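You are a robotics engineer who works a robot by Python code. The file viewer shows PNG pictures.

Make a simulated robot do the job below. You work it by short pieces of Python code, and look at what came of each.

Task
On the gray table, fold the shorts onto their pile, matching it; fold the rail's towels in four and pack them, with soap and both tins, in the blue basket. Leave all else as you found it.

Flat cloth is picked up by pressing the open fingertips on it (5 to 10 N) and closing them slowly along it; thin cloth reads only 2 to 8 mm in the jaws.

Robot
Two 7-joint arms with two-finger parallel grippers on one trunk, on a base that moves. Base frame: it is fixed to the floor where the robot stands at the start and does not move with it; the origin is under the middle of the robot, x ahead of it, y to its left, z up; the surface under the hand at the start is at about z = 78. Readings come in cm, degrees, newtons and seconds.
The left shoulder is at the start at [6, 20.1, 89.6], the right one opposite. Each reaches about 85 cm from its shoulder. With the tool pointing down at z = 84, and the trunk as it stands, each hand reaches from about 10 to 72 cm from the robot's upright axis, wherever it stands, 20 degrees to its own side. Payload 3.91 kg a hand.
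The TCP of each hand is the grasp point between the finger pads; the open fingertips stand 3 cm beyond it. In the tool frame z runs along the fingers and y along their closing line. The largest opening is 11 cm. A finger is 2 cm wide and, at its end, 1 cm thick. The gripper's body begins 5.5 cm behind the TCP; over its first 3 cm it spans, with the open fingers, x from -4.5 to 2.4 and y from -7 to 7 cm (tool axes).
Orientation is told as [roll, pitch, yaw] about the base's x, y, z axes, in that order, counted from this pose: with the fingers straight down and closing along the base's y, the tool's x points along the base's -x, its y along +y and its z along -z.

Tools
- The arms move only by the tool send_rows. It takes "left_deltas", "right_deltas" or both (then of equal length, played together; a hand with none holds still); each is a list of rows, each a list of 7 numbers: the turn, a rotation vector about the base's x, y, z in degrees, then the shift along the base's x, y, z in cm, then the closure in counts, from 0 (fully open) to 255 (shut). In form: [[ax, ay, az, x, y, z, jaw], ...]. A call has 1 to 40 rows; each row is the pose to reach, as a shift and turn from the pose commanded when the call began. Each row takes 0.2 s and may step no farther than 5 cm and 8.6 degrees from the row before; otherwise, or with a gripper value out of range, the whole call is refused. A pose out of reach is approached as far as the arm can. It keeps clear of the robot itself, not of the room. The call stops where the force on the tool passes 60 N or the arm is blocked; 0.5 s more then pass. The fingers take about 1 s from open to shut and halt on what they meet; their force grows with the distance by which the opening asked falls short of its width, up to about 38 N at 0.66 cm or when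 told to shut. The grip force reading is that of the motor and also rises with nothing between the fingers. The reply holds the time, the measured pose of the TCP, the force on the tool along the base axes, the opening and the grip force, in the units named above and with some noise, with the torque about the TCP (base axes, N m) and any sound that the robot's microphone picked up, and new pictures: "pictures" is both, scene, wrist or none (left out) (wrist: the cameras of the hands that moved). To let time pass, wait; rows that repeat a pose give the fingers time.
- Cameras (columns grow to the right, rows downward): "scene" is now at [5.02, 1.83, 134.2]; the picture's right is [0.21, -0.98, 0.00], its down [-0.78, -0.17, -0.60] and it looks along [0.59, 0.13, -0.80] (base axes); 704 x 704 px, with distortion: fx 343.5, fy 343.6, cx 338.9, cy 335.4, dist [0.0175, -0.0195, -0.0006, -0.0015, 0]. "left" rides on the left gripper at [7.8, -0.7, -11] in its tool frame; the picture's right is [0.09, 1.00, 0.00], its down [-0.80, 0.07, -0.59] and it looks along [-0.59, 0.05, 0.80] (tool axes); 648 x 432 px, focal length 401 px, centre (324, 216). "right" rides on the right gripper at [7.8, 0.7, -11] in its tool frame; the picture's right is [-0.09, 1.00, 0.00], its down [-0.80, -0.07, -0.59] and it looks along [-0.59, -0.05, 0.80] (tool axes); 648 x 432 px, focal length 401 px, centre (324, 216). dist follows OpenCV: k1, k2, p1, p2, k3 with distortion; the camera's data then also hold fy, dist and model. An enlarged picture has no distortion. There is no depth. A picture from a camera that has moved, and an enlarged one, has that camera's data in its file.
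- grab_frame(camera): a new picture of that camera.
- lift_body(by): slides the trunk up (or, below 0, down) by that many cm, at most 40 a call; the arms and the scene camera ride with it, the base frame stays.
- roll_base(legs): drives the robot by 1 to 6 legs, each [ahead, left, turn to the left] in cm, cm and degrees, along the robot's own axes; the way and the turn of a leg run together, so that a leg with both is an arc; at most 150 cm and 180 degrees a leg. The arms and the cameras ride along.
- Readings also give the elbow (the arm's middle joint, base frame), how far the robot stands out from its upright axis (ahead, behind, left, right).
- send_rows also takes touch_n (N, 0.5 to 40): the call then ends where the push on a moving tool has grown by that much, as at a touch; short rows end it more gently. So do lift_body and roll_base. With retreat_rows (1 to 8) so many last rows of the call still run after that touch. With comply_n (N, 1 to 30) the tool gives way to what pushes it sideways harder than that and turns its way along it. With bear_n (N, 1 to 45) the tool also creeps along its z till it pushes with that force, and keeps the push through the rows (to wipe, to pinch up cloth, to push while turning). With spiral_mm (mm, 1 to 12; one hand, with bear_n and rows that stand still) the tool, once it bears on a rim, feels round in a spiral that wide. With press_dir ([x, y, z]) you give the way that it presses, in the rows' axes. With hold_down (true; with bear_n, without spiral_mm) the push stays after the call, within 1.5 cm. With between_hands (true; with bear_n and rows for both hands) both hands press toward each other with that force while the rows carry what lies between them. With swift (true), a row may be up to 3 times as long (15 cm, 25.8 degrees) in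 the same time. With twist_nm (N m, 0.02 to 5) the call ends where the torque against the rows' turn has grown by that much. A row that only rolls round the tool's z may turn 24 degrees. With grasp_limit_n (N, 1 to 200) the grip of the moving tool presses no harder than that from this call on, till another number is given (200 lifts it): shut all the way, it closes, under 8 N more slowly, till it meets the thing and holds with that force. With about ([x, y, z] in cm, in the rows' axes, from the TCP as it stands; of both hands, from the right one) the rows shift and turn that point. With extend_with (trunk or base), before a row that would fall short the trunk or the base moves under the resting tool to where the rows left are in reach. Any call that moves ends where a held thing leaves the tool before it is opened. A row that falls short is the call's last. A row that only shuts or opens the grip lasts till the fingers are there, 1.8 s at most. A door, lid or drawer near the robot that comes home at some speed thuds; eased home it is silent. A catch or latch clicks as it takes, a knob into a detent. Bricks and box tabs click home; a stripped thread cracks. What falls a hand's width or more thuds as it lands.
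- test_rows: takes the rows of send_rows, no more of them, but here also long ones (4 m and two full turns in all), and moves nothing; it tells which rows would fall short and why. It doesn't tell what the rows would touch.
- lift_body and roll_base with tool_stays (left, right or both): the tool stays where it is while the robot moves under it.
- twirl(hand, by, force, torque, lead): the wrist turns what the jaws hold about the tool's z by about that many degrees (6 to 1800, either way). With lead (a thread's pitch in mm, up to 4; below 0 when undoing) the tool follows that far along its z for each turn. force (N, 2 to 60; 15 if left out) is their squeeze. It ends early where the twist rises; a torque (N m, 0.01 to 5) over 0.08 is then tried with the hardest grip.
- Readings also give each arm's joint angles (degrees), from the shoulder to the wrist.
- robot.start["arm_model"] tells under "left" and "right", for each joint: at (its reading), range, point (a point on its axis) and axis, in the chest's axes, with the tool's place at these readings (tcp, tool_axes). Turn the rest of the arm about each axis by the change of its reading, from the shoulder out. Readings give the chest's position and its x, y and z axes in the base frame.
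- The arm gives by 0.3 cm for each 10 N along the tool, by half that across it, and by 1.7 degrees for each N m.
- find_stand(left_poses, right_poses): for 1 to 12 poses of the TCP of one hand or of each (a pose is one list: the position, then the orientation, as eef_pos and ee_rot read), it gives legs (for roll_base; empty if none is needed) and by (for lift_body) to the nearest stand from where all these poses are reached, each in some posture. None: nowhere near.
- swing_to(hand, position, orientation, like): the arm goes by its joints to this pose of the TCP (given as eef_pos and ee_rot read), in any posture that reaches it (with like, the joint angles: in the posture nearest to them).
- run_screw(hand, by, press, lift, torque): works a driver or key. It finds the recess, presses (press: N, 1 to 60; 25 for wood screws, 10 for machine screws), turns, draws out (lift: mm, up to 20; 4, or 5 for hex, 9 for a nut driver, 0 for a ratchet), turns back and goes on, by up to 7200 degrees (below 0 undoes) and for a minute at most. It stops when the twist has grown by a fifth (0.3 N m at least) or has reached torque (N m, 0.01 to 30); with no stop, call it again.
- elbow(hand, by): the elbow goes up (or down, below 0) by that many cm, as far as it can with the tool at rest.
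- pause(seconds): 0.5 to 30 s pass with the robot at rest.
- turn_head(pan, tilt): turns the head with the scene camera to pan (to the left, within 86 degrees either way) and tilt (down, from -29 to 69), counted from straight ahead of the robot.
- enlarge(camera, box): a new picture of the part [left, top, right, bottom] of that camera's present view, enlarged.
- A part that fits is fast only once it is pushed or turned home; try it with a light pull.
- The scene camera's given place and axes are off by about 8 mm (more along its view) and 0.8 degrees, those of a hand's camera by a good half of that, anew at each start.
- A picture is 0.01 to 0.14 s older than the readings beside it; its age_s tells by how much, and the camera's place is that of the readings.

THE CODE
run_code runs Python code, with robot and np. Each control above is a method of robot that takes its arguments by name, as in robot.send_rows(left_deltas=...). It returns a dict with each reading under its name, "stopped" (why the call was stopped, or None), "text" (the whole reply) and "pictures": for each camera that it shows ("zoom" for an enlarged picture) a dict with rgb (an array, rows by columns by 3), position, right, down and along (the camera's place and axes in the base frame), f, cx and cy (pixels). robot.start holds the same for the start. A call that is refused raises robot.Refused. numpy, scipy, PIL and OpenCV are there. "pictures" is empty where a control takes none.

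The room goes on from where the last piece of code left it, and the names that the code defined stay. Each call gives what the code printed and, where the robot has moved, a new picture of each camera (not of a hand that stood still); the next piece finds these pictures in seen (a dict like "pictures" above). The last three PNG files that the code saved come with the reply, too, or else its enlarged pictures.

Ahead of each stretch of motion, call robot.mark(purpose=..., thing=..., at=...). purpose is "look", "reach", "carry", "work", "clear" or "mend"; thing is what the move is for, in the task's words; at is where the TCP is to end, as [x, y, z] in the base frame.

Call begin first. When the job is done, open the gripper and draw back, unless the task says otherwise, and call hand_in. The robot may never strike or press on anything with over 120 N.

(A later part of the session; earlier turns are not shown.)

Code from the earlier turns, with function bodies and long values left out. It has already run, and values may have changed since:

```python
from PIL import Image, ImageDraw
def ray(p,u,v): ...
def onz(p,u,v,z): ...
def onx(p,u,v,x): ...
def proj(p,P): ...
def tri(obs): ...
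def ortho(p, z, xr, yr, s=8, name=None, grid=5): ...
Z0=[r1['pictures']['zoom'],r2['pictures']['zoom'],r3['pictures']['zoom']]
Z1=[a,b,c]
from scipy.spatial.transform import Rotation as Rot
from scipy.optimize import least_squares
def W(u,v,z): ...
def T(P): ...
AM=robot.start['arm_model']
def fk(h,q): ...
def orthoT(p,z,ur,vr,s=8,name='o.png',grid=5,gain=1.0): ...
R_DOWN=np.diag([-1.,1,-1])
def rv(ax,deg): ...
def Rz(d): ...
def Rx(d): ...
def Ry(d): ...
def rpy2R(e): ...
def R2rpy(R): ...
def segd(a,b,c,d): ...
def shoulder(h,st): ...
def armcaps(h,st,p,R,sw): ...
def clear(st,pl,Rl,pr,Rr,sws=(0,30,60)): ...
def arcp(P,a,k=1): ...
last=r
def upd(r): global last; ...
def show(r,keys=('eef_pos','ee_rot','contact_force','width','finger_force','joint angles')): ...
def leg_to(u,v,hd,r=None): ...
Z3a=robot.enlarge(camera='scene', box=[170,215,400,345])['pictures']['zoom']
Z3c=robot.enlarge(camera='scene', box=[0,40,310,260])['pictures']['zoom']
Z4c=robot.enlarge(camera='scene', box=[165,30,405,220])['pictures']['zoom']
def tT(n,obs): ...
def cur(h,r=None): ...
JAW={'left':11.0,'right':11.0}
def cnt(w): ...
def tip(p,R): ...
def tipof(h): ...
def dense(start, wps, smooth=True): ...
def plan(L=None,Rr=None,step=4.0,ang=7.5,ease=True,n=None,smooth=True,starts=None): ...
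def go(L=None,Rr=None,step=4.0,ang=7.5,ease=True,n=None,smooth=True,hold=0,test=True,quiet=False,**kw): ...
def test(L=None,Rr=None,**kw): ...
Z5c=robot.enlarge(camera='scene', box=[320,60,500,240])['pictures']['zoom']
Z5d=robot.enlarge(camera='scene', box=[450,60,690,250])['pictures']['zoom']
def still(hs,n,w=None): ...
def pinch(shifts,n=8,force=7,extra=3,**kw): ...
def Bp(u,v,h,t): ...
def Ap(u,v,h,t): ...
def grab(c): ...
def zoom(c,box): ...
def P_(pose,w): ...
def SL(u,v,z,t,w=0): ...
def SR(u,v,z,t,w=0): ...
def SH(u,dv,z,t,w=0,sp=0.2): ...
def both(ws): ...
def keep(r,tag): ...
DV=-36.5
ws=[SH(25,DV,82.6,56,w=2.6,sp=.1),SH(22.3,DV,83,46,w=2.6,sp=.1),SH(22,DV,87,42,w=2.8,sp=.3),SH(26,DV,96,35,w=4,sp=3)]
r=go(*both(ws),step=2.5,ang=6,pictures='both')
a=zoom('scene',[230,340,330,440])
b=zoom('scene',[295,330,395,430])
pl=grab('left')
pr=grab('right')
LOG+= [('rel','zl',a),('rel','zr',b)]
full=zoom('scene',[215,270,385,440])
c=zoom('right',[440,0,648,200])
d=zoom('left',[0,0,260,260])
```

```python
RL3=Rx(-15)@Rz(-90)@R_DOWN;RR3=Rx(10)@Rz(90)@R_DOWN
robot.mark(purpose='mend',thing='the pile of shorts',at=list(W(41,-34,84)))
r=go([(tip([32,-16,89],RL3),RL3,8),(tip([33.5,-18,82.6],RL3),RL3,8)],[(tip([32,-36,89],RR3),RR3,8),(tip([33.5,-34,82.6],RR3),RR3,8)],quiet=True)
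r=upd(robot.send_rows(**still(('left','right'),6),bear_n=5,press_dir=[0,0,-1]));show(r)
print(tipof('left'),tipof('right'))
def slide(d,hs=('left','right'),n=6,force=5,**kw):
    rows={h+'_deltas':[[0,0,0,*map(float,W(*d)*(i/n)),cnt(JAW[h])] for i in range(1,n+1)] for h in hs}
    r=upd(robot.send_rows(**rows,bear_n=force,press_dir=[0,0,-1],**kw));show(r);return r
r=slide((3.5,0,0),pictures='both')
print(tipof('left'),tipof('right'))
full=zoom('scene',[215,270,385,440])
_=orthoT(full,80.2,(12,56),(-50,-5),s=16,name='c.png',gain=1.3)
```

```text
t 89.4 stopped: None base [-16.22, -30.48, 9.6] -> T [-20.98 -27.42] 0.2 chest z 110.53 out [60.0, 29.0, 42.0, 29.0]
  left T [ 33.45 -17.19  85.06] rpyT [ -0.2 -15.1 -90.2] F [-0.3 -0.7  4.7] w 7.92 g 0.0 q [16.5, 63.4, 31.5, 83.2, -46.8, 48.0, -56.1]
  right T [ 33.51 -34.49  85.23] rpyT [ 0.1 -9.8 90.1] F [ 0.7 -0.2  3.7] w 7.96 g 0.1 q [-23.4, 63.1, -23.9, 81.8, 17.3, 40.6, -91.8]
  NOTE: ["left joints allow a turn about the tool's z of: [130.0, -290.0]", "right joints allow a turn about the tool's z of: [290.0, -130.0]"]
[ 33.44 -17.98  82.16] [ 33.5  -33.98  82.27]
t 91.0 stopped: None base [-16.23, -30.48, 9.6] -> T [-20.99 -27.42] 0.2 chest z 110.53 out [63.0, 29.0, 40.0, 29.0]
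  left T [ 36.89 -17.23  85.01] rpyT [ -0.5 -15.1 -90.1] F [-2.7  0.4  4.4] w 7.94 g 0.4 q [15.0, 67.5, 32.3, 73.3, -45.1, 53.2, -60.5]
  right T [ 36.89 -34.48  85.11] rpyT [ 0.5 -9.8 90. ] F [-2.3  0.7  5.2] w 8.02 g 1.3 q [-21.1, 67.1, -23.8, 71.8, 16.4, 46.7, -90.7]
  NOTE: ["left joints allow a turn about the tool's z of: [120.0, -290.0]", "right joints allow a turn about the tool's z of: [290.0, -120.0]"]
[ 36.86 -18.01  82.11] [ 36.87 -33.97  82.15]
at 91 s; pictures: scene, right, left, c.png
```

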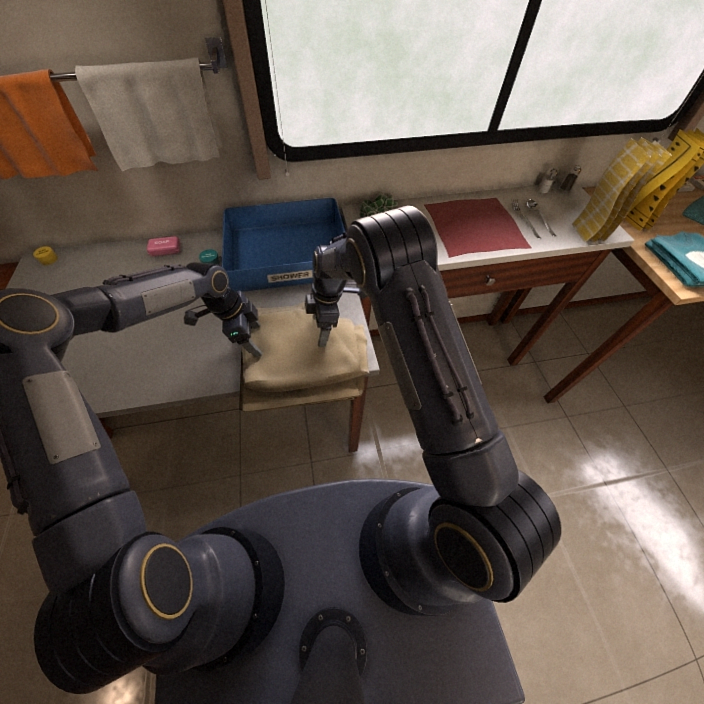

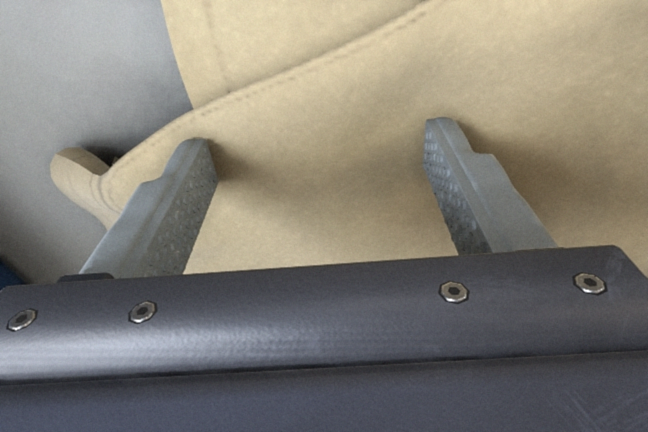

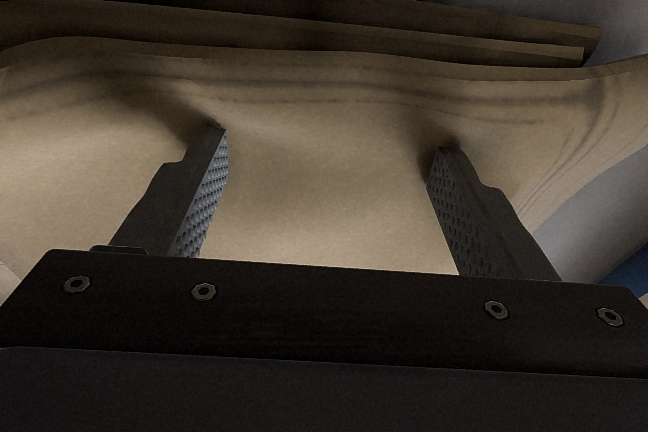

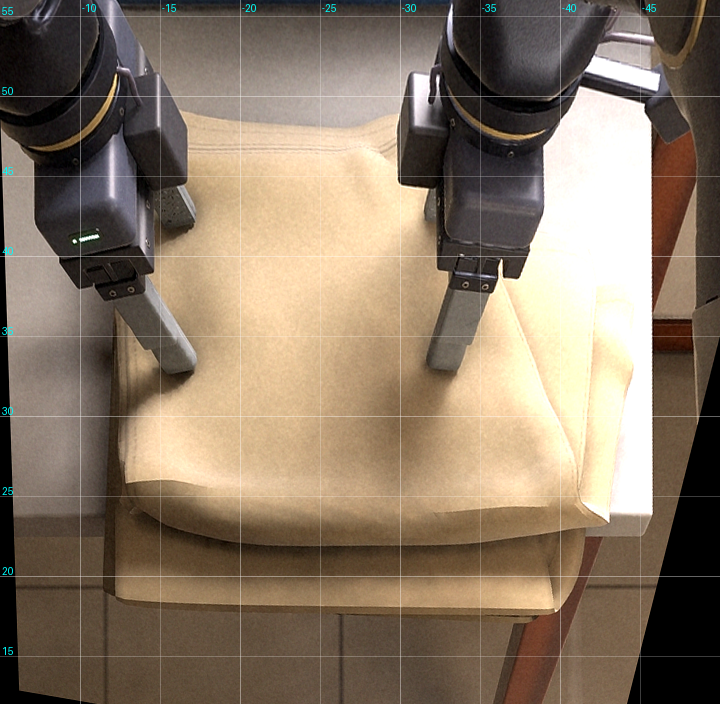

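```python
r=slide((-5.2,0,0),n=8,force=4)
pl_=tipof('left');pr_=tipof('right')
r=go([(tip([31.7,-18,85.5],RL3),RL3,8),(tip([22,-18,86.5],RL3),RL3,3),(tip([15.5,-18,84],RL3),RL3,0.3)],
     [(tip([31.7,-34,85.5],RR3),RR3,8),(tip([22,-34,86.5],RR3),RR3,3),(tip([15.5,-34,84],RR3),RR3,0.3)],step=3,pictures='both')
full=zoom('scene',[215,270,385,440])
_=orthoT(full,80.9,(12,56),(-50,-5),s=16,name='c.png',gain=1.3)
```

```text
t 93.3 stopped: None base [-16.23, -30.48, 9.6] -> T [-20.99 -27.42] 0.2 chest z 110.53 out [58.0, 29.0, 42.0, 29.0]
  left T [ 31.93 -17.22  85.06] rpyT [  0.  -15.1 -90.3] F [ 2.5 -0.5  3.7] w 7.92 g 0.1 q [16.5, 61.5, 30.3, 87.4, -46.9, 45.2, -54.5]
  right T [ 31.98 -34.51  85.23] rpyT [-0.2 -9.7 90.1] F [ 2.7 -0.3  4.7] w 7.96 g 0.0 q [-23.6, 61.3, -22.9, 86.1, 16.1, 37.6, -91.2]
  NOTE: ["left joints allow a turn about the tool's z of: [130.0, -300.0]", "right joints allow a turn about the tool's z of: [290.0, -130.0]"]
t 96.5 stopped: None base [-16.23, -30.48, 9.6] -> T [-20.99 -27.42] 0.2 chest z 110.51 out [42.0, 29.0, 41.0, 30.0]
  left T [ 15.32 -17.19  86.71] rpyT [ -0.3 -15.2 -89.5] F [-0.1  0.1 -0.2] w 0.32 g 0.0 q [12.8, 44.8, 21.9, 124.0, -57.0, 24.2, -31.8]
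  right T [ 15.35 -34.49  86.86] rpyT [  0.2 -10.1  90. ] F [ 0.4 -0.3  0.3] w 0.36 g 0.1 q [-31.1, 46.9, -19.9, 122.2, 17.6, 16.4, -90.1]
  NOTE: ["left joints allow a turn about the tool's z of: [150.0, -320.0]", "right joints allow a turn about the tool's z of: [310.0, -160.0]"]
at 97 s; pictures: scene, right, left, c.png
```

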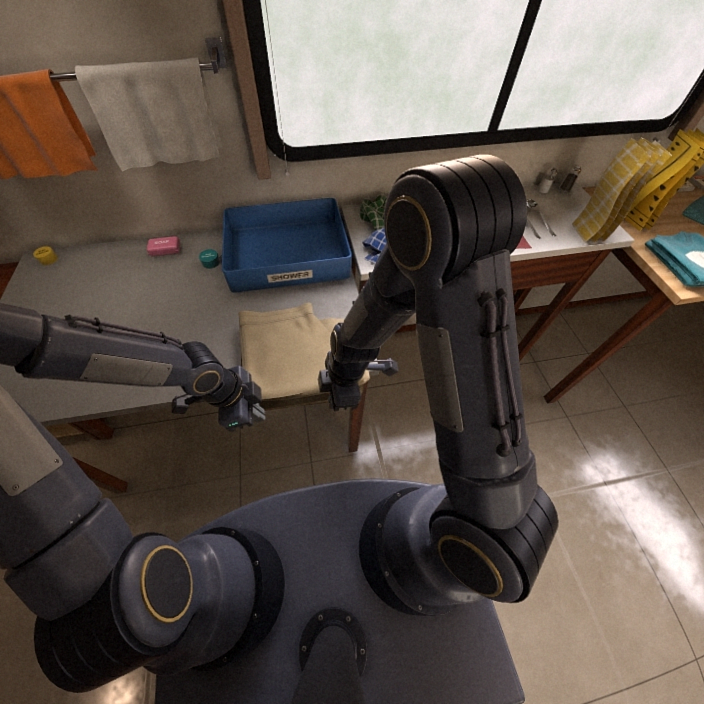

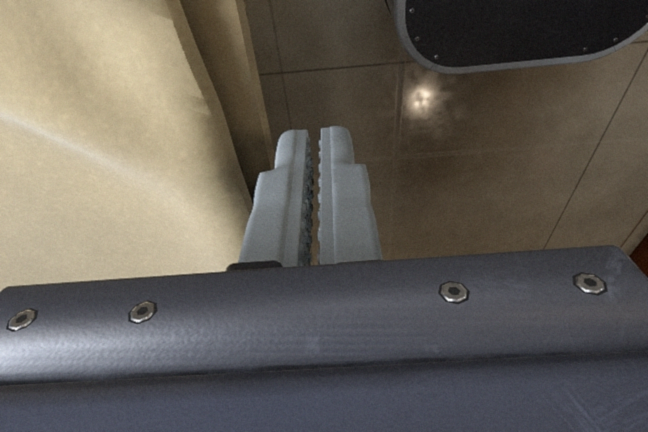

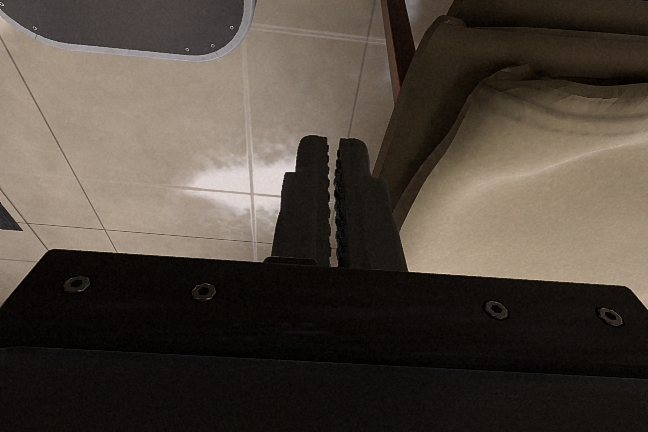

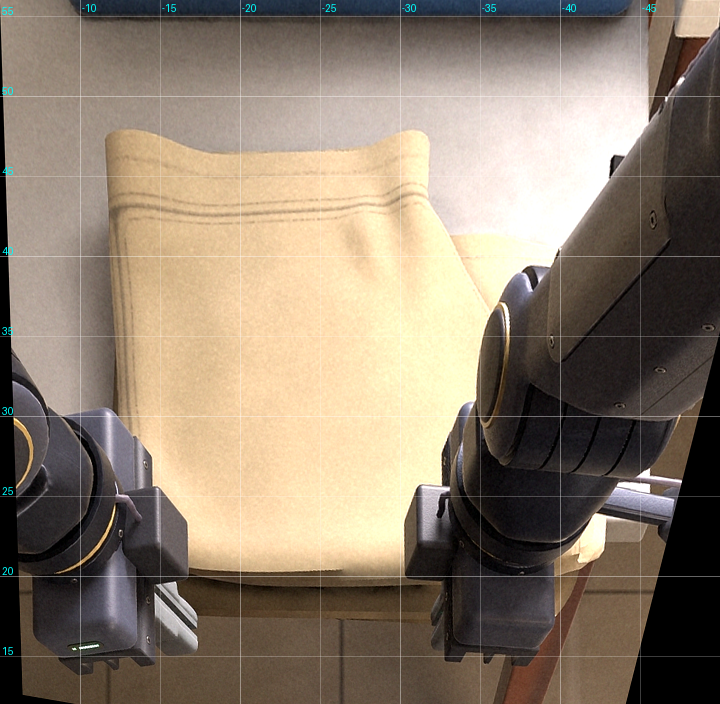

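```python
robot.mark(purpose='mend',thing='the pile of shorts',at=list(W(24.8,-34.5,81.5)))
r=go([(tip([15.5,-18,78.7],RL3),RL3,0.3),(tip([22.5,-18,78.7],RL3),RL3,0.3)],[(tip([15.5,-34,78.6],RR3),RR3,0.3),(tip([22.5,-34,78.6],RR3),RR3,0.3)],step=1.5,smooth=False,pictures='both')
full=zoom('scene',[215,270,385,440])
_=orthoT(full,80.9,(12,56),(-50,-5),s=16,name='c.png',gain=1.3)
```

```text
t 98.9 stopped: None base [-16.23, -30.48, 9.6] -> T [-20.99 -27.42] 0.2 chest z 110.48 out [49.0, 29.0, 41.0, 29.0]
  left T [ 22.44 -17.22  81.57] rpyT [  0.  -15.  -90.1] F [-2.2  0.9  0.7] w 0.3 g 0.1 q [15.1, 57.4, 21.9, 107.7, -56.6, 28.4, -40.1]
  right T [ 22.47 -34.5   81.49] rpyT [  0.2 -10.1  90. ] F [-1.7  0.2  1.3] w 0.34 g 0.0 q [-23.3, 58.9, -18.3, 106.0, 17.9, 19.8, -93.7]
  NOTE: ["left joints allow a turn about the tool's z of: [140.0, -310.0]", "right joints allow a turn about the tool's z of: [310.0, -150.0]"]
at 99 s; pictures: scene, right, left, c.png
```

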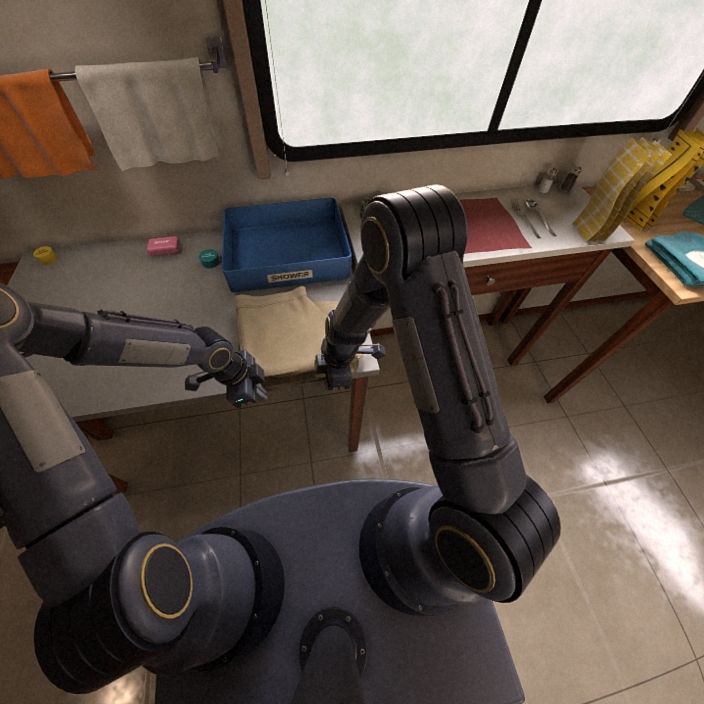

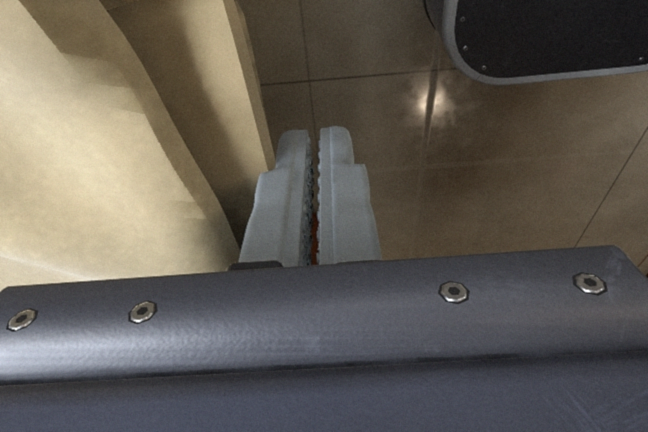

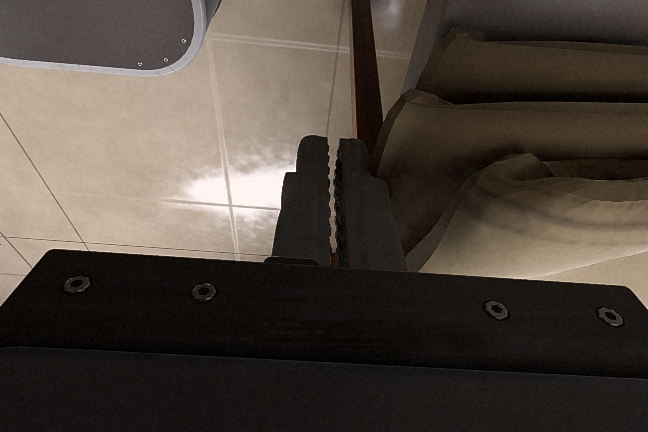

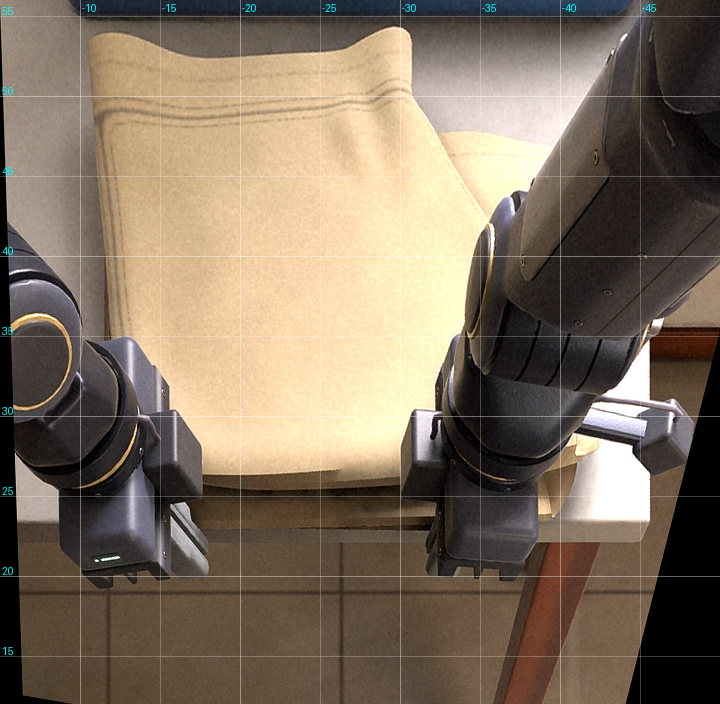

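```python
r=go([(tip([24.6,-18,79.1],RL3),RL3,0.3)],[(tip([24.1,-34,79.0],RR3),RR3,0.3)],n=3,quiet=True)
robot.mark(purpose='clear',thing='the pile of shorts',at=list(W(22,-45,98)))
RLn=Rz(-50)@R_DOWN;RRn=Rz(50)@R_DOWN
r=go([(tip([22.3,-17.5,80.5],RL3),RL3,0.5),(np.array([21,-12,89.]),Rx(-8)@Rz(-78)@R_DOWN,2),(np.array([24,-2,99.]),RLn,4)],
     [(tip([21.8,-34.5,80.5],RR3),RR3,0.5),(np.array([21,-40,89.]),Rx(5)@Rz(78)@R_DOWN,2),(np.array([22,-50,99.]),RRn,4)],pictures='both');keep(r,'pile done')
full=zoom('scene',[215,260,385,430]);LOG.append(('pile done','zoom',full))
Image.fromarray(full['rgb']).save('a.png')
_=orthoT(full,80.9,(18,62),(-50,-5),s=16,name='c.png',gain=1.2)
```

```text
t 102.9 stopped: None base [-16.23, -30.48, 9.6] -> T [-20.99 -27.42] 0.2 chest z 110.54 out [51.0, 29.0, 43.0, 31.0]
  left T [24.06 -2.01 99.  ] rpyT [  0.1   0.1 -49.9] F [ 0.2 -0.  -0.2] w 3.84 g 0.1 q [19.8, 27.6, 22.5, 104.2, -37.5, 56.4, -26.7]
  right T [ 21.98 -50.1   98.97] rpyT [-0.2  0.1 49.9] F [ 0.5 -0.2  0.1] w 3.86 g 0.1 q [-41.9, 35.0, -54.4, 109.5, 10.7, 46.3, -63.3]
  NOTE: ["left joints allow a turn about the tool's z of: [160.0, -280.0]", "right joints allow a turn about the tool's z of: [280.0, -140.0]"]
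at 103 s; pictures: scene, right, left, a.png, c.png
```

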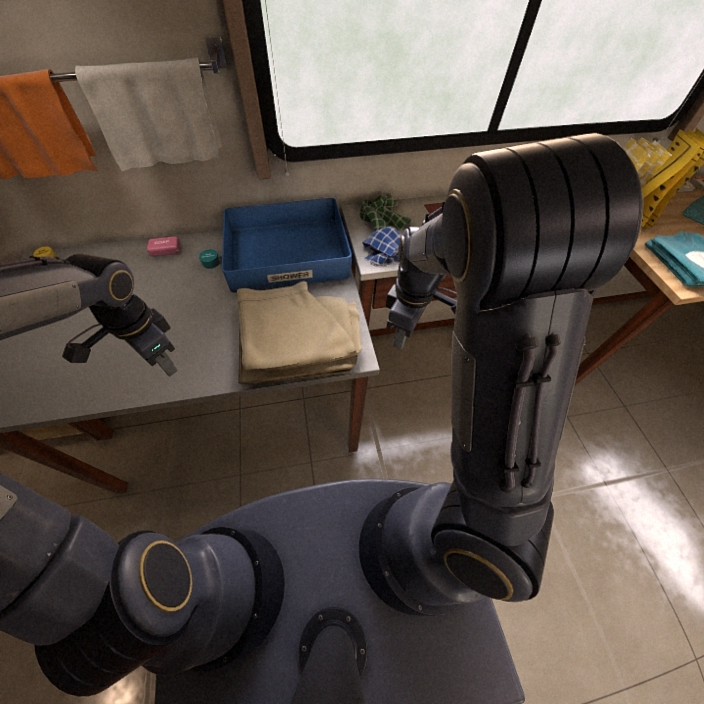

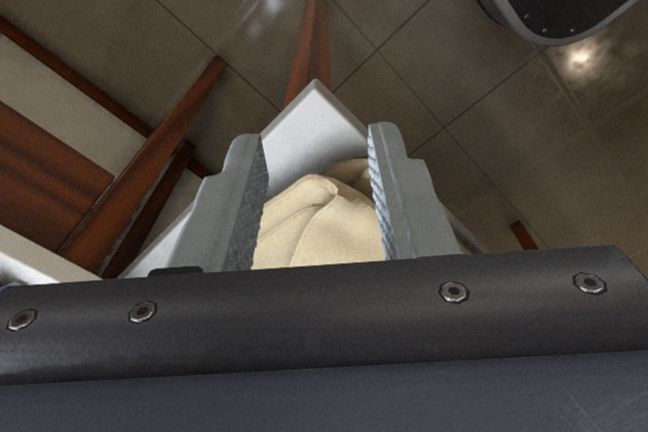

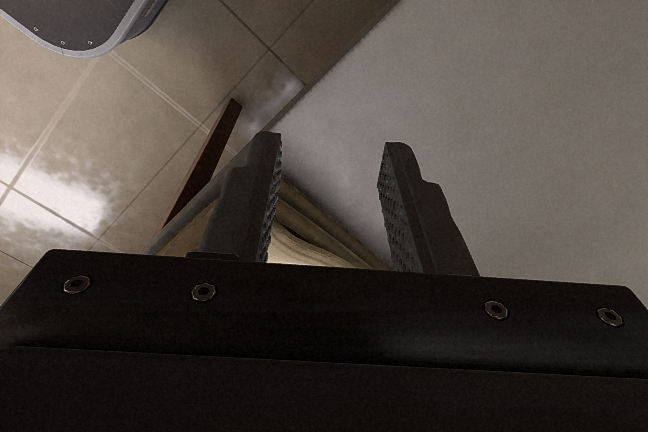

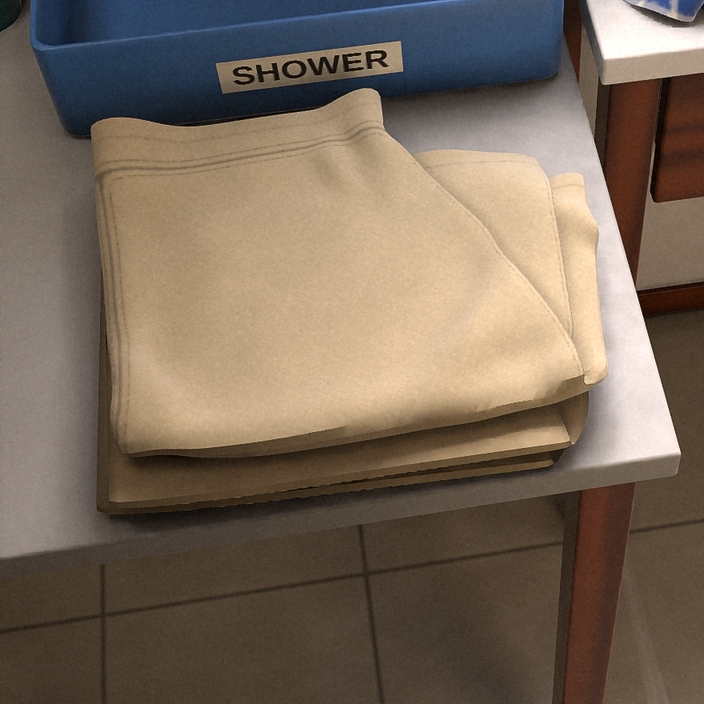

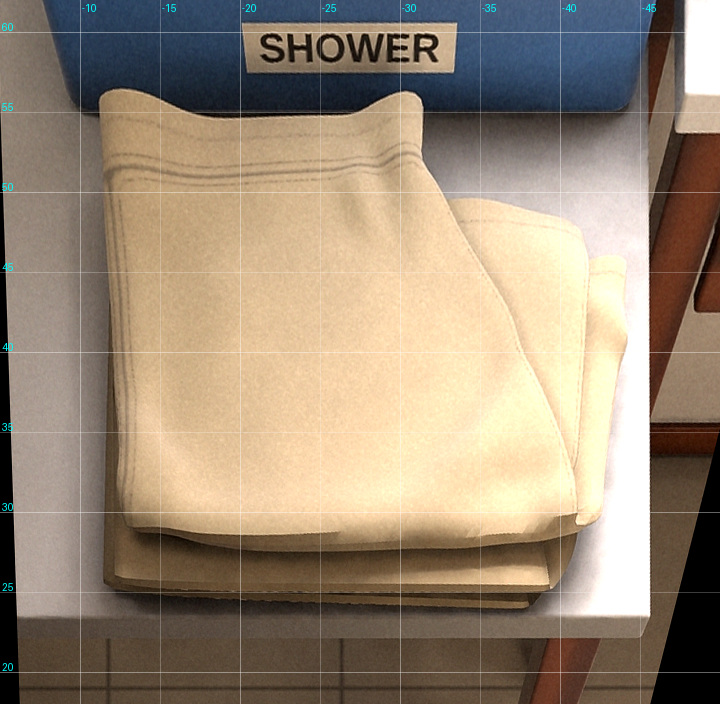

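```python
Z6=zoom('scene',[0,20,240,200])
Image.fromarray(Z6['rgb']).save('a.png');Image.fromarray(Z5c['rgb']).save('b.png');Image.fromarray(Z5d['rgb']).save('c.png')
```

```text
at 103 s; pictures: a.png, b.png, c.png
```

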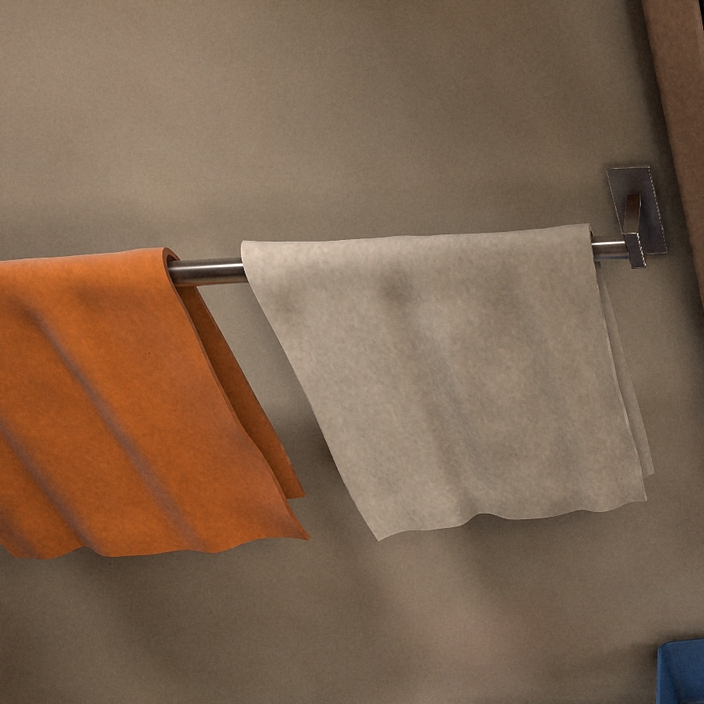

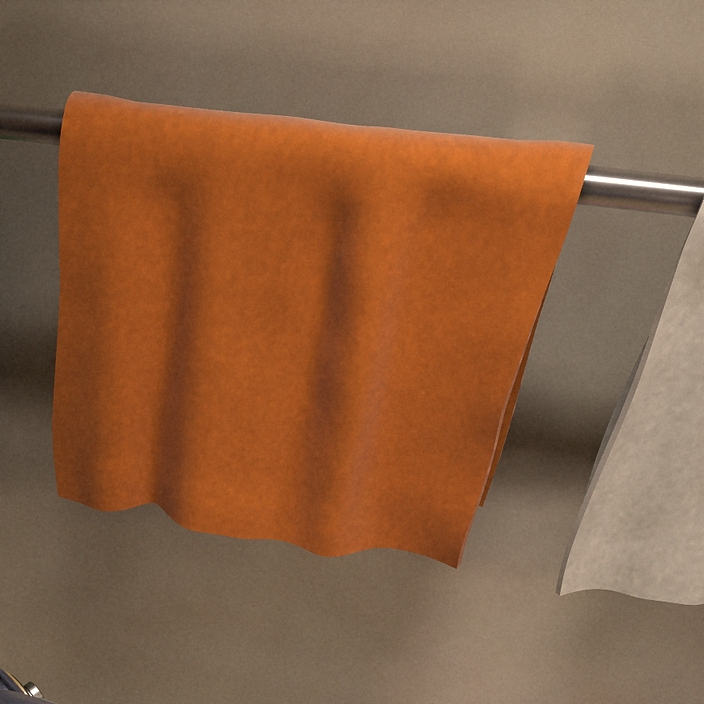

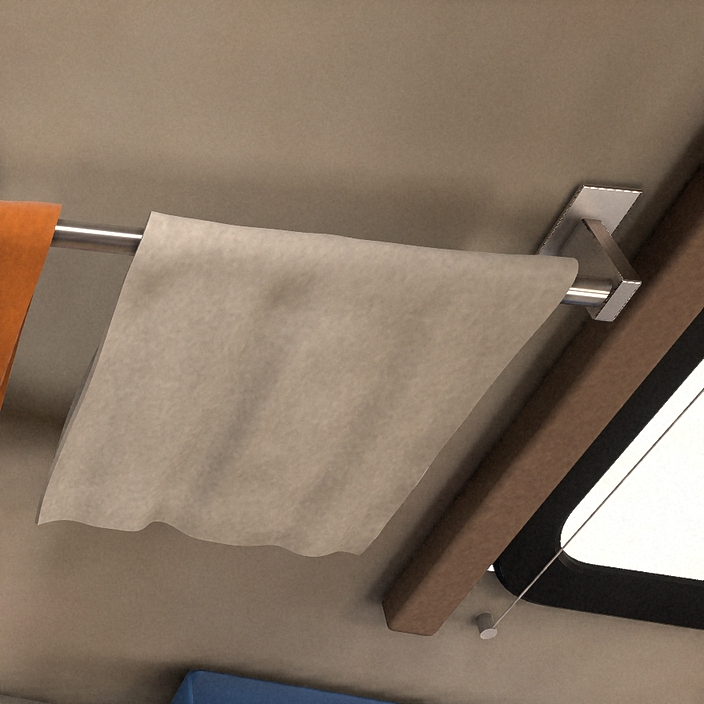

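```python
tT('white TL',[(Z0[2],441,59),(Z1[1],176,217),(Z3c,302,265),(Z5d,151,212),(Z6,243,241)])
tT('white TR',[(Z0[2],690,63),(Z1[1],579,234),(Z3c,612,226),(Z5d,576,260),(Z6,589,224)])
tT('white BL',[(Z0[2],450,302),(Z1[1],145,516),(Z3c,401,517),(Z5d,38,525),(Z6,379,541)])
tT('white BR',[(Z0[2],634,294),(Z1[1],492,533),(Z3c,634,457),(Z5d,360,554),(Z6,647,500)])
tT('orange TR',[(Z1[0],686,240),(Z3c,227,277),(Z5c,593,145),(Z6,165,247)])
tT('orange TL',[(Z0[2],148,58),(Z1[0],380,231),(Z5c,74,91)])
tT('orange BR',[(Z0[2],407,297),(Z1[0],659,504),(Z3c,336,524),(Z5c,457,569),(Z6,310,540)])
tT('orange BR back',[(Z0[2],411,265),(Z1[0],676,465),(Z3c,330,487),(Z5c,484,506),(Z6,304,497)])
tT('orange BL',[(Z0[2],226,289),(Z1[0],397,471),(Z3c,55,570),(Z5c,58,495),(Z6,14,556)])
tT('green BR',[(Z0[2],191,293),(Z1[0],341,472),(Z4c,436,533)])
tT('green BR back',[(Z0[2],193,262),(Z1[0],359,434),(Z4c,453,485)])
tT('green BL',[(Z1[0],118,443),(Z4c,163,484)])
tT('green TL',[(Z1[0],75,224),(Z4c,95,187)])
tT('green TR',[(Z0[2],103,57),(Z1[0],333,229),(Z4c,441,223)])
tT('plate TR',[(Z1[1],631,197),(Z3c,643,170),(Z5d,642,191),(Z6,650,166)])
tT('bracket front TR',[(Z1[1],643,245),(Z3c,658,231),(Z5d,641,283),(Z6,639,233)])
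tT('bracket front BR',[(Z1[1],635,280),(Z3c,660,261),(Z5d,612,321),(Z6,646,268)])
tT('frame bottom',[(Z1[1],624,640),(Z5d,434,635),(Z3a,465,134)])
```

```text
white TL [ 80.68  10.87 128.29] [0.23 0.21 0.28 0.08 0.21]
white TR [ 80.66 -14.51 128.14] [0.23 0.36 0.05 0.2  0.19]
white BL [ 78.28  11.5  106.32] [0.1  0.31 0.2  0.1  0.3 ]
white BR [ 79.37 -13.17 107.37] [0.1  0.44 0.05 0.22 0.28]
orange TR [ 80.7   16.45 128.21] [0.15 0.23 0.18 0.22]
orange TL [ 80.52  41.94 128.08] [0.09 0.16 0.13]
orange BR [ 79.09  17.63 106.49] [0.06 0.28 0.14 0.12 0.27]
orange BR back [ 80.78  16.83 109.59] [0.09 0.45 0.05 0.25 0.31]
orange BL [ 79.72  42.65 106.88] [0.32 0.38 0.31 0.02 0.24]
green BR [ 79.29  47.94 106.28] [0.06 0.11 0.06]
green BR back [ 81.6   47.02 109.32] [0.15 0.17 0.02]
green BL [ 80.25  73.54 106.3 ] [0.06 0.06]
green TL [ 80.31  72.45 127.84] [0.31 0.31]
green TR [ 80.79  46.77 128.03] [0.08 0.09 0.01]
plate TR [ 88.54 -19.25 129.57] [0.35 0.17 0.22 0.2 ]
bracket front TR [ 79.58 -18.13 127.77] [0.3  0.12 0.19 0.22]
bracket front BR [ 79.34 -18.05 125.61] [0.38 0.09 0.23 0.27]
frame bottom [ 83.97 -25.03  97.79] [0.41 0.28 0.24]
at 103 s; pictures: none, as the robot has not moved
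```

```python
pl=[p for t,k,p in LOG if t=='pile done' and k=='left'][0];pr=[p for t,k,p in LOG if t=='pile done' and k=='right'][0]
o=np.array([-20.99,-27.42,0])
for z in (15,20,25,30,35): print(z,'L',[(T(onz(pl,*uv,z))-o)[:2].round(1) for uv in [(0,10),(60,52),(110,48),(160,0)]],'R',[(T(onz(pr,*uv,z))-o)[:2].round(1) for uv in [(492,0),(530,40),(570,45),(637,0)]])
# own IK, to try stands without moving
def ik(h,st,p,R,q0):
    u,v,hd,dz=st
    Rc=Rz(hd);pc=Rc.T@(np.array(p)-np.array([u+0.11,v+0.09,89.57+dz]));Rt=Rc.T@R
    lo,hi=np.array(AM[h]['range']).T
    q0=np.clip(np.array(q0,float),lo+1,hi-1)
    def f(q):
        P,Rq,_,_=fk(h,q)
        return np.r_[P-pc,np.degrees(Rot.from_matrix(Rq@Rt.T).as_rotvec())*0.5,(q-q0)*0.002]
    s=least_squares(f,q0,bounds=(lo+0.5,hi-0.5))
    return s.x,np.linalg.norm(s.fun[:3]),np.linalg.norm(s.fun[3:6])*2
def asif(st,pose):
    # pose seen from stand st -> same pose relative to the present stand
    x,y,h=last['robot x, y, heading'];c=T([x,y,0]);h=h-9.4;dz=last['chest position'][2]-89.57
    Q=Rz(h-st[2]);p=Q@(np.array(pose[0])-[st[0],st[1],st[3]])+[c[0],c[1],dz]
    return (p,Q@pose[1],pose[2])
def testat(st,L,Rr,**kw):
    test([asif(st,w) for w in L],[asif(st,w) for w in Rr],step=4.5,ang=8,**kw)
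def HL(u,v,z,t,w=0,o=0,yaw=0): R=Rz(yaw)@Ry(-t)@Rx(-o)@Rz(-90)@R_DOWN;return (tip([u,v,z],R),R,w)
def HR(u,v,z,t,w=0,o=0,yaw=0): R=Rz(yaw)@Ry(-t)@Rx(o)@Rz(90)@R_DOWN;return (tip([u,v,z],R),R,w)
for st in [(3,-10,0,21),(3,-2,0,21),(-2,-2,0,21),(-2,-2,0,25)]:
    print(st,'rail',end=' ');testat(st,[HL(82.2,7.3,126.4,70)],[HR(82.2,-12.3,126.4,70)])
for st in [(3,-10,0,21),(4,-12,0,21),(3,-8,-10,21),(0,-27,0,21)]:
  for o_ in (0,8):
    print(st,o_,'basket',end=' ');testat(st,[HL(84,-19.5,91,48,o=o_),HL(75.5,-19.5,80,42,o=o_)],[HR(84,-35.5,91,48,o=o_),HR(75.5,-35.5,80,42,o=o_)])
```

```text
15 L [array([  1.5, -28.6]), array([ 14.2, -28. ]), array([ 21.8, -19.2]), array([24.6, -2.8])] R [array([22.2,  6.2]), array([20.4, 19.1]), array([14.6, 26.4]), array([ 0.7, 27.8])]
20 L [array([  3.5, -25.5]), array([ 15.6, -24.9]), array([ 22.7, -16.5]), array([25.4, -1. ])] R [array([23. ,  4.4]), array([21.3, 16.6]), array([15.8, 23.6]), array([ 2.6, 24.8])]
25 L [array([  5.5, -22.4]), array([ 16.9, -21.8]), array([ 23.7, -13.9]), array([26.1,  0.7])] R [array([23.8,  2.6]), array([22.2, 14.2]), array([17. , 20.7]), array([ 4.5, 21.9])]
30 L [array([  7.5, -19.2]), array([ 18.2, -18.7]), array([ 24.6, -11.3]), array([26.9,  2.5])] R [array([24.6,  0.8]), array([23.1, 11.7]), array([18.2, 17.8]), array([ 6.5, 18.9])]
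35 L [array([  9.5, -16.1]), array([ 19.6, -15.6]), array([25.5, -8.6]), array([27.7,  4.3])] R [array([25.4, -1. ]), array([24. ,  9.2]), array([19.4, 14.9]), array([ 8.4, 16. ])]
(3, -10, 0, 21) rail 13 rows: every row is in reach
(3, -2, 0, 21) rail 12 rows: every row is in reach
(-2, -2, 0, 21) rail 13 rows: every row is in reach
(-2, -2, 0, 25) rail 13 rows: every row is in reach
(3, -10, 0, 21) 0 basket 26 rows: left hand would fall short: row 15, 16, 17, 18 (row 15: joint 4 at its end (1 is at the shoulder); short by 0.8 cm and 1.0 degrees; another posture of the arm reaches the last pose; with extend_with the robot looks for a place from which the rows are in reach)
(3, -10, 0, 21) 8 basket 26 rows: every row is in reach
(4, -12, 0, 21) 0 basket 25 rows: every row is in reach
(4, -12, 0, 21) 8 basket 25 rows: every row is in reach
(3, -8, -10, 21) 0 basket 23 rows: every row is in reach
(3, -8, -10, 21) 8 basket 23 rows: every row is in reach
(0, -27, 0, 21) 0 basket 23 rows: every row is in reach
(0, -27, 0, 21) 8 basket 23 rows: every row is in reach
at 103 s; pictures: scene
```

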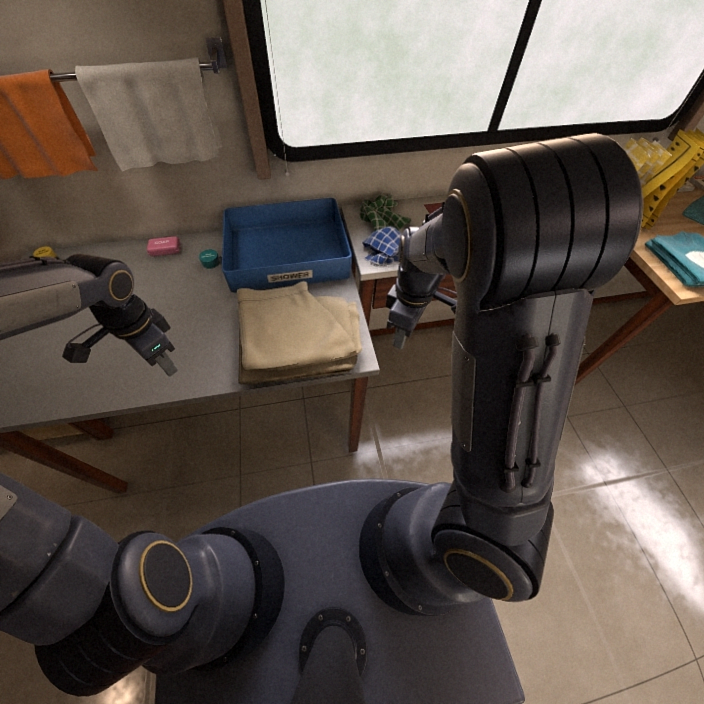

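```python
def pair(c,z,t,yaw,half,w=0,oL=0,oR=0,dzl=0):
    c=np.array([c[0],c[1],0.]);e=Rz(yaw)@np.array([0,1.,0])
    l=c+e*half;r_=c-e*half
    return HL(l[0],l[1],z+dzl,t,w,oL,yaw),HR(r_[0],r_[1],z,t,w,oR,yaw)
for st,vc in [((1,4,0,21),10),((1,8,0,21),10)]:
  for al in (0,-15,-25):
    a=Rz(al)@np.array([1.,0,0]);c0=np.array([52,vc,0.])
    X=[pair(c0+a*11,100,35,al,9.8),pair(c0-a*7.5,79.5,45,al,9.8)]
    Y=[pair(c0,92,10,al+45,9,4,10,5),pair(c0,78.5,0,al+90,7.8,4,20,0),pair(c0,100,0,al+90,7.8,0,20,0),pair(c0,102,20,(al+90)/2,7.8,0,10,0),pair(c0+[10,0,0],102,40,0,7.8,0,5,5)]
    print(st,al,'X',end=' ');testat(st,*both(X))
    print(st,al,'Y',end=' ');testat(st,*both(Y[:3]))
```

```text
(1, 4, 0, 21) 0 X 20 rows: every row is in reach
(1, 4, 0, 21) 0 Y 30 rows: every row is in reach
(1, 4, 0, 21) -15 X 21 rows: every row is in reach
(1, 4, 0, 21) -15 Y 28 rows: every row is in reach
(1, 4, 0, 21) -25 X 23 rows: every row is in reach
(1, 4, 0, 21) -25 Y 26 rows: every row is in reach
(1, 8, 0, 21) 0 X 20 rows: every row is in reach
(1, 8, 0, 21) 0 Y 30 rows: every row is in reach
(1, 8, 0, 21) -15 X 21 rows: every row is in reach
(1, 8, 0, 21) -15 Y 28 rows: every row is in reach
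(1, 8, 0, 21) -25 X 23 rows: left hand would fall short: row 22 (row 22: the arm would meet the other arm; short by 2.5 cm and 1.0 degrees; another posture of the arm reaches the last pose; with extend_with the robot looks for a place from which the rows are in reach)
(1, 8, 0, 21) -25 Y 26 rows: every row is in reach
at 103 s; pictures: scene
```

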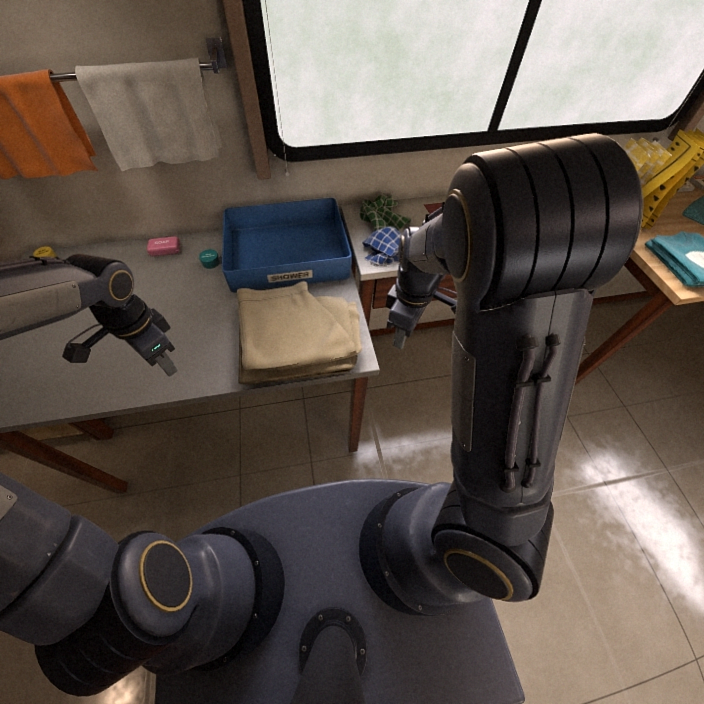

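```python
robot.mark(purpose='reach',thing='the white towel',at=list(W(79.4,-12.3,127.4)))
r=upd(robot.roll_base(legs=[leg_to(0.8,4,0)]));show(r);keep(r,'stand white')
S7=r['pictures']['scene']
print(proj(S7,[W(80.7,10.9,128.2),W(80.7,-14.5,128.2)]))
```

```text
t 105.7 stopped: None base [0.35, 4.58, 9.4] -> T [1.09 4.46] 0.0 chest z 110.54 out [51.0, 29.0, 43.0, 31.0]
  left T [46.03 29.79 98.98] rpyT [  0.1   0.1 -50.1] F [ 0.3 -0.2  0. ] w 3.84 g 0.1 q [19.8, 27.6, 22.5, 104.2, -37.5, 56.4, -26.7]
  right T [ 43.8  -18.31  98.93] rpyT [-0.2  0.1 49.8] F [-0.1  0.2  0.5] w 3.86 g 0.0 q [-41.9, 35.0, -54.4, 109.5, 10.7, 46.2, -63.3]
[[227.04  96.03]
 [362.78  86.65]]
at 106 s; pictures: scene, right, left
```

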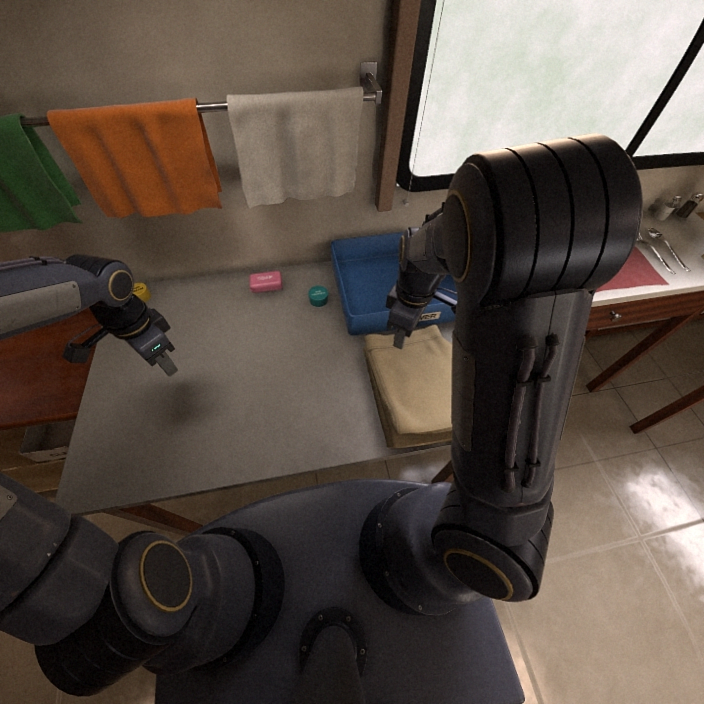

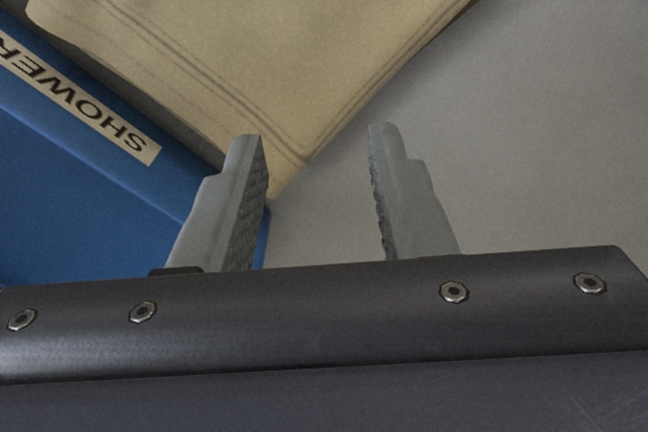

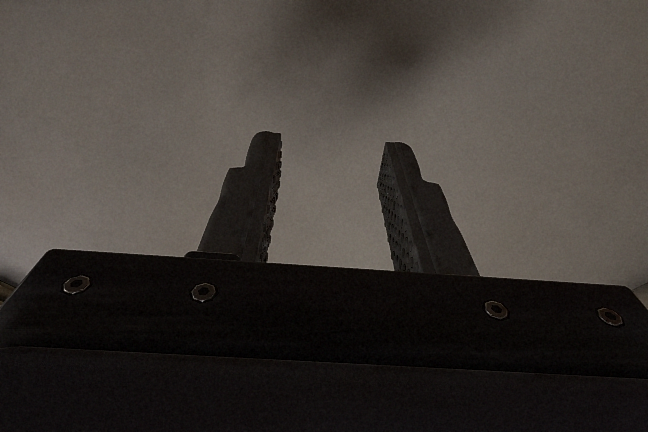

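```python
def railpose(d,vl,vr,w,t=70,rail=None):
    ru,rz=rail or RAIL
    u=ru+d*np.sin(np.radians(t));z=rz-d*np.cos(np.radians(t))
    return HL(u,vl,z,t,w),HR(u,vr,z,t,w)
RAIL=(81.2,126.8)
ws=[(HL(60,17,114,35,4.5,yaw=15),HR(60,-15,114,35,4.5,yaw=-15)),railpose(-10,8.5,-13,4.8),railpose(-5,7.3,-12.8,4.8)]
test(*both(ws))
r=go(*both(ws),pictures='both');keep(r,'white pre')
a=zoom('scene',[200,50,400,250])
```

```text
15 rows: every row is in reach
t 109.7 stopped: None base [0.35, 4.57, 9.4] -> T [1.09 4.45] 0.0 chest z 110.59 out [77.0, 29.0, 30.0, 30.0]
  left T [ 73.69   7.22 129.52] rpyT [ 70.2   0.2 -90.1] F [-4.5  0.1  2.3] w 4.73 g 0.0 q [-17.1, 43.9, 22.6, 59.7, -90.3, 42.9, -25.2]
  right T [ 73.68 -12.72 129.62] rpyT [-69.8   0.   90.2] F [ 0.3 -0.8 -0.1] w 4.77 g 0.0 q [-36.8, 36.2, -40.4, 68.1, -4.2, 13.7, -83.0]
  NOTE: ["left joints allow a turn about the tool's z of: [140.0, -200.0]", "right joints allow a turn about the tool's z of: [300.0, -130.0]"]
at 110 s; pictures: scene, right, left, 194_zoom.png
```

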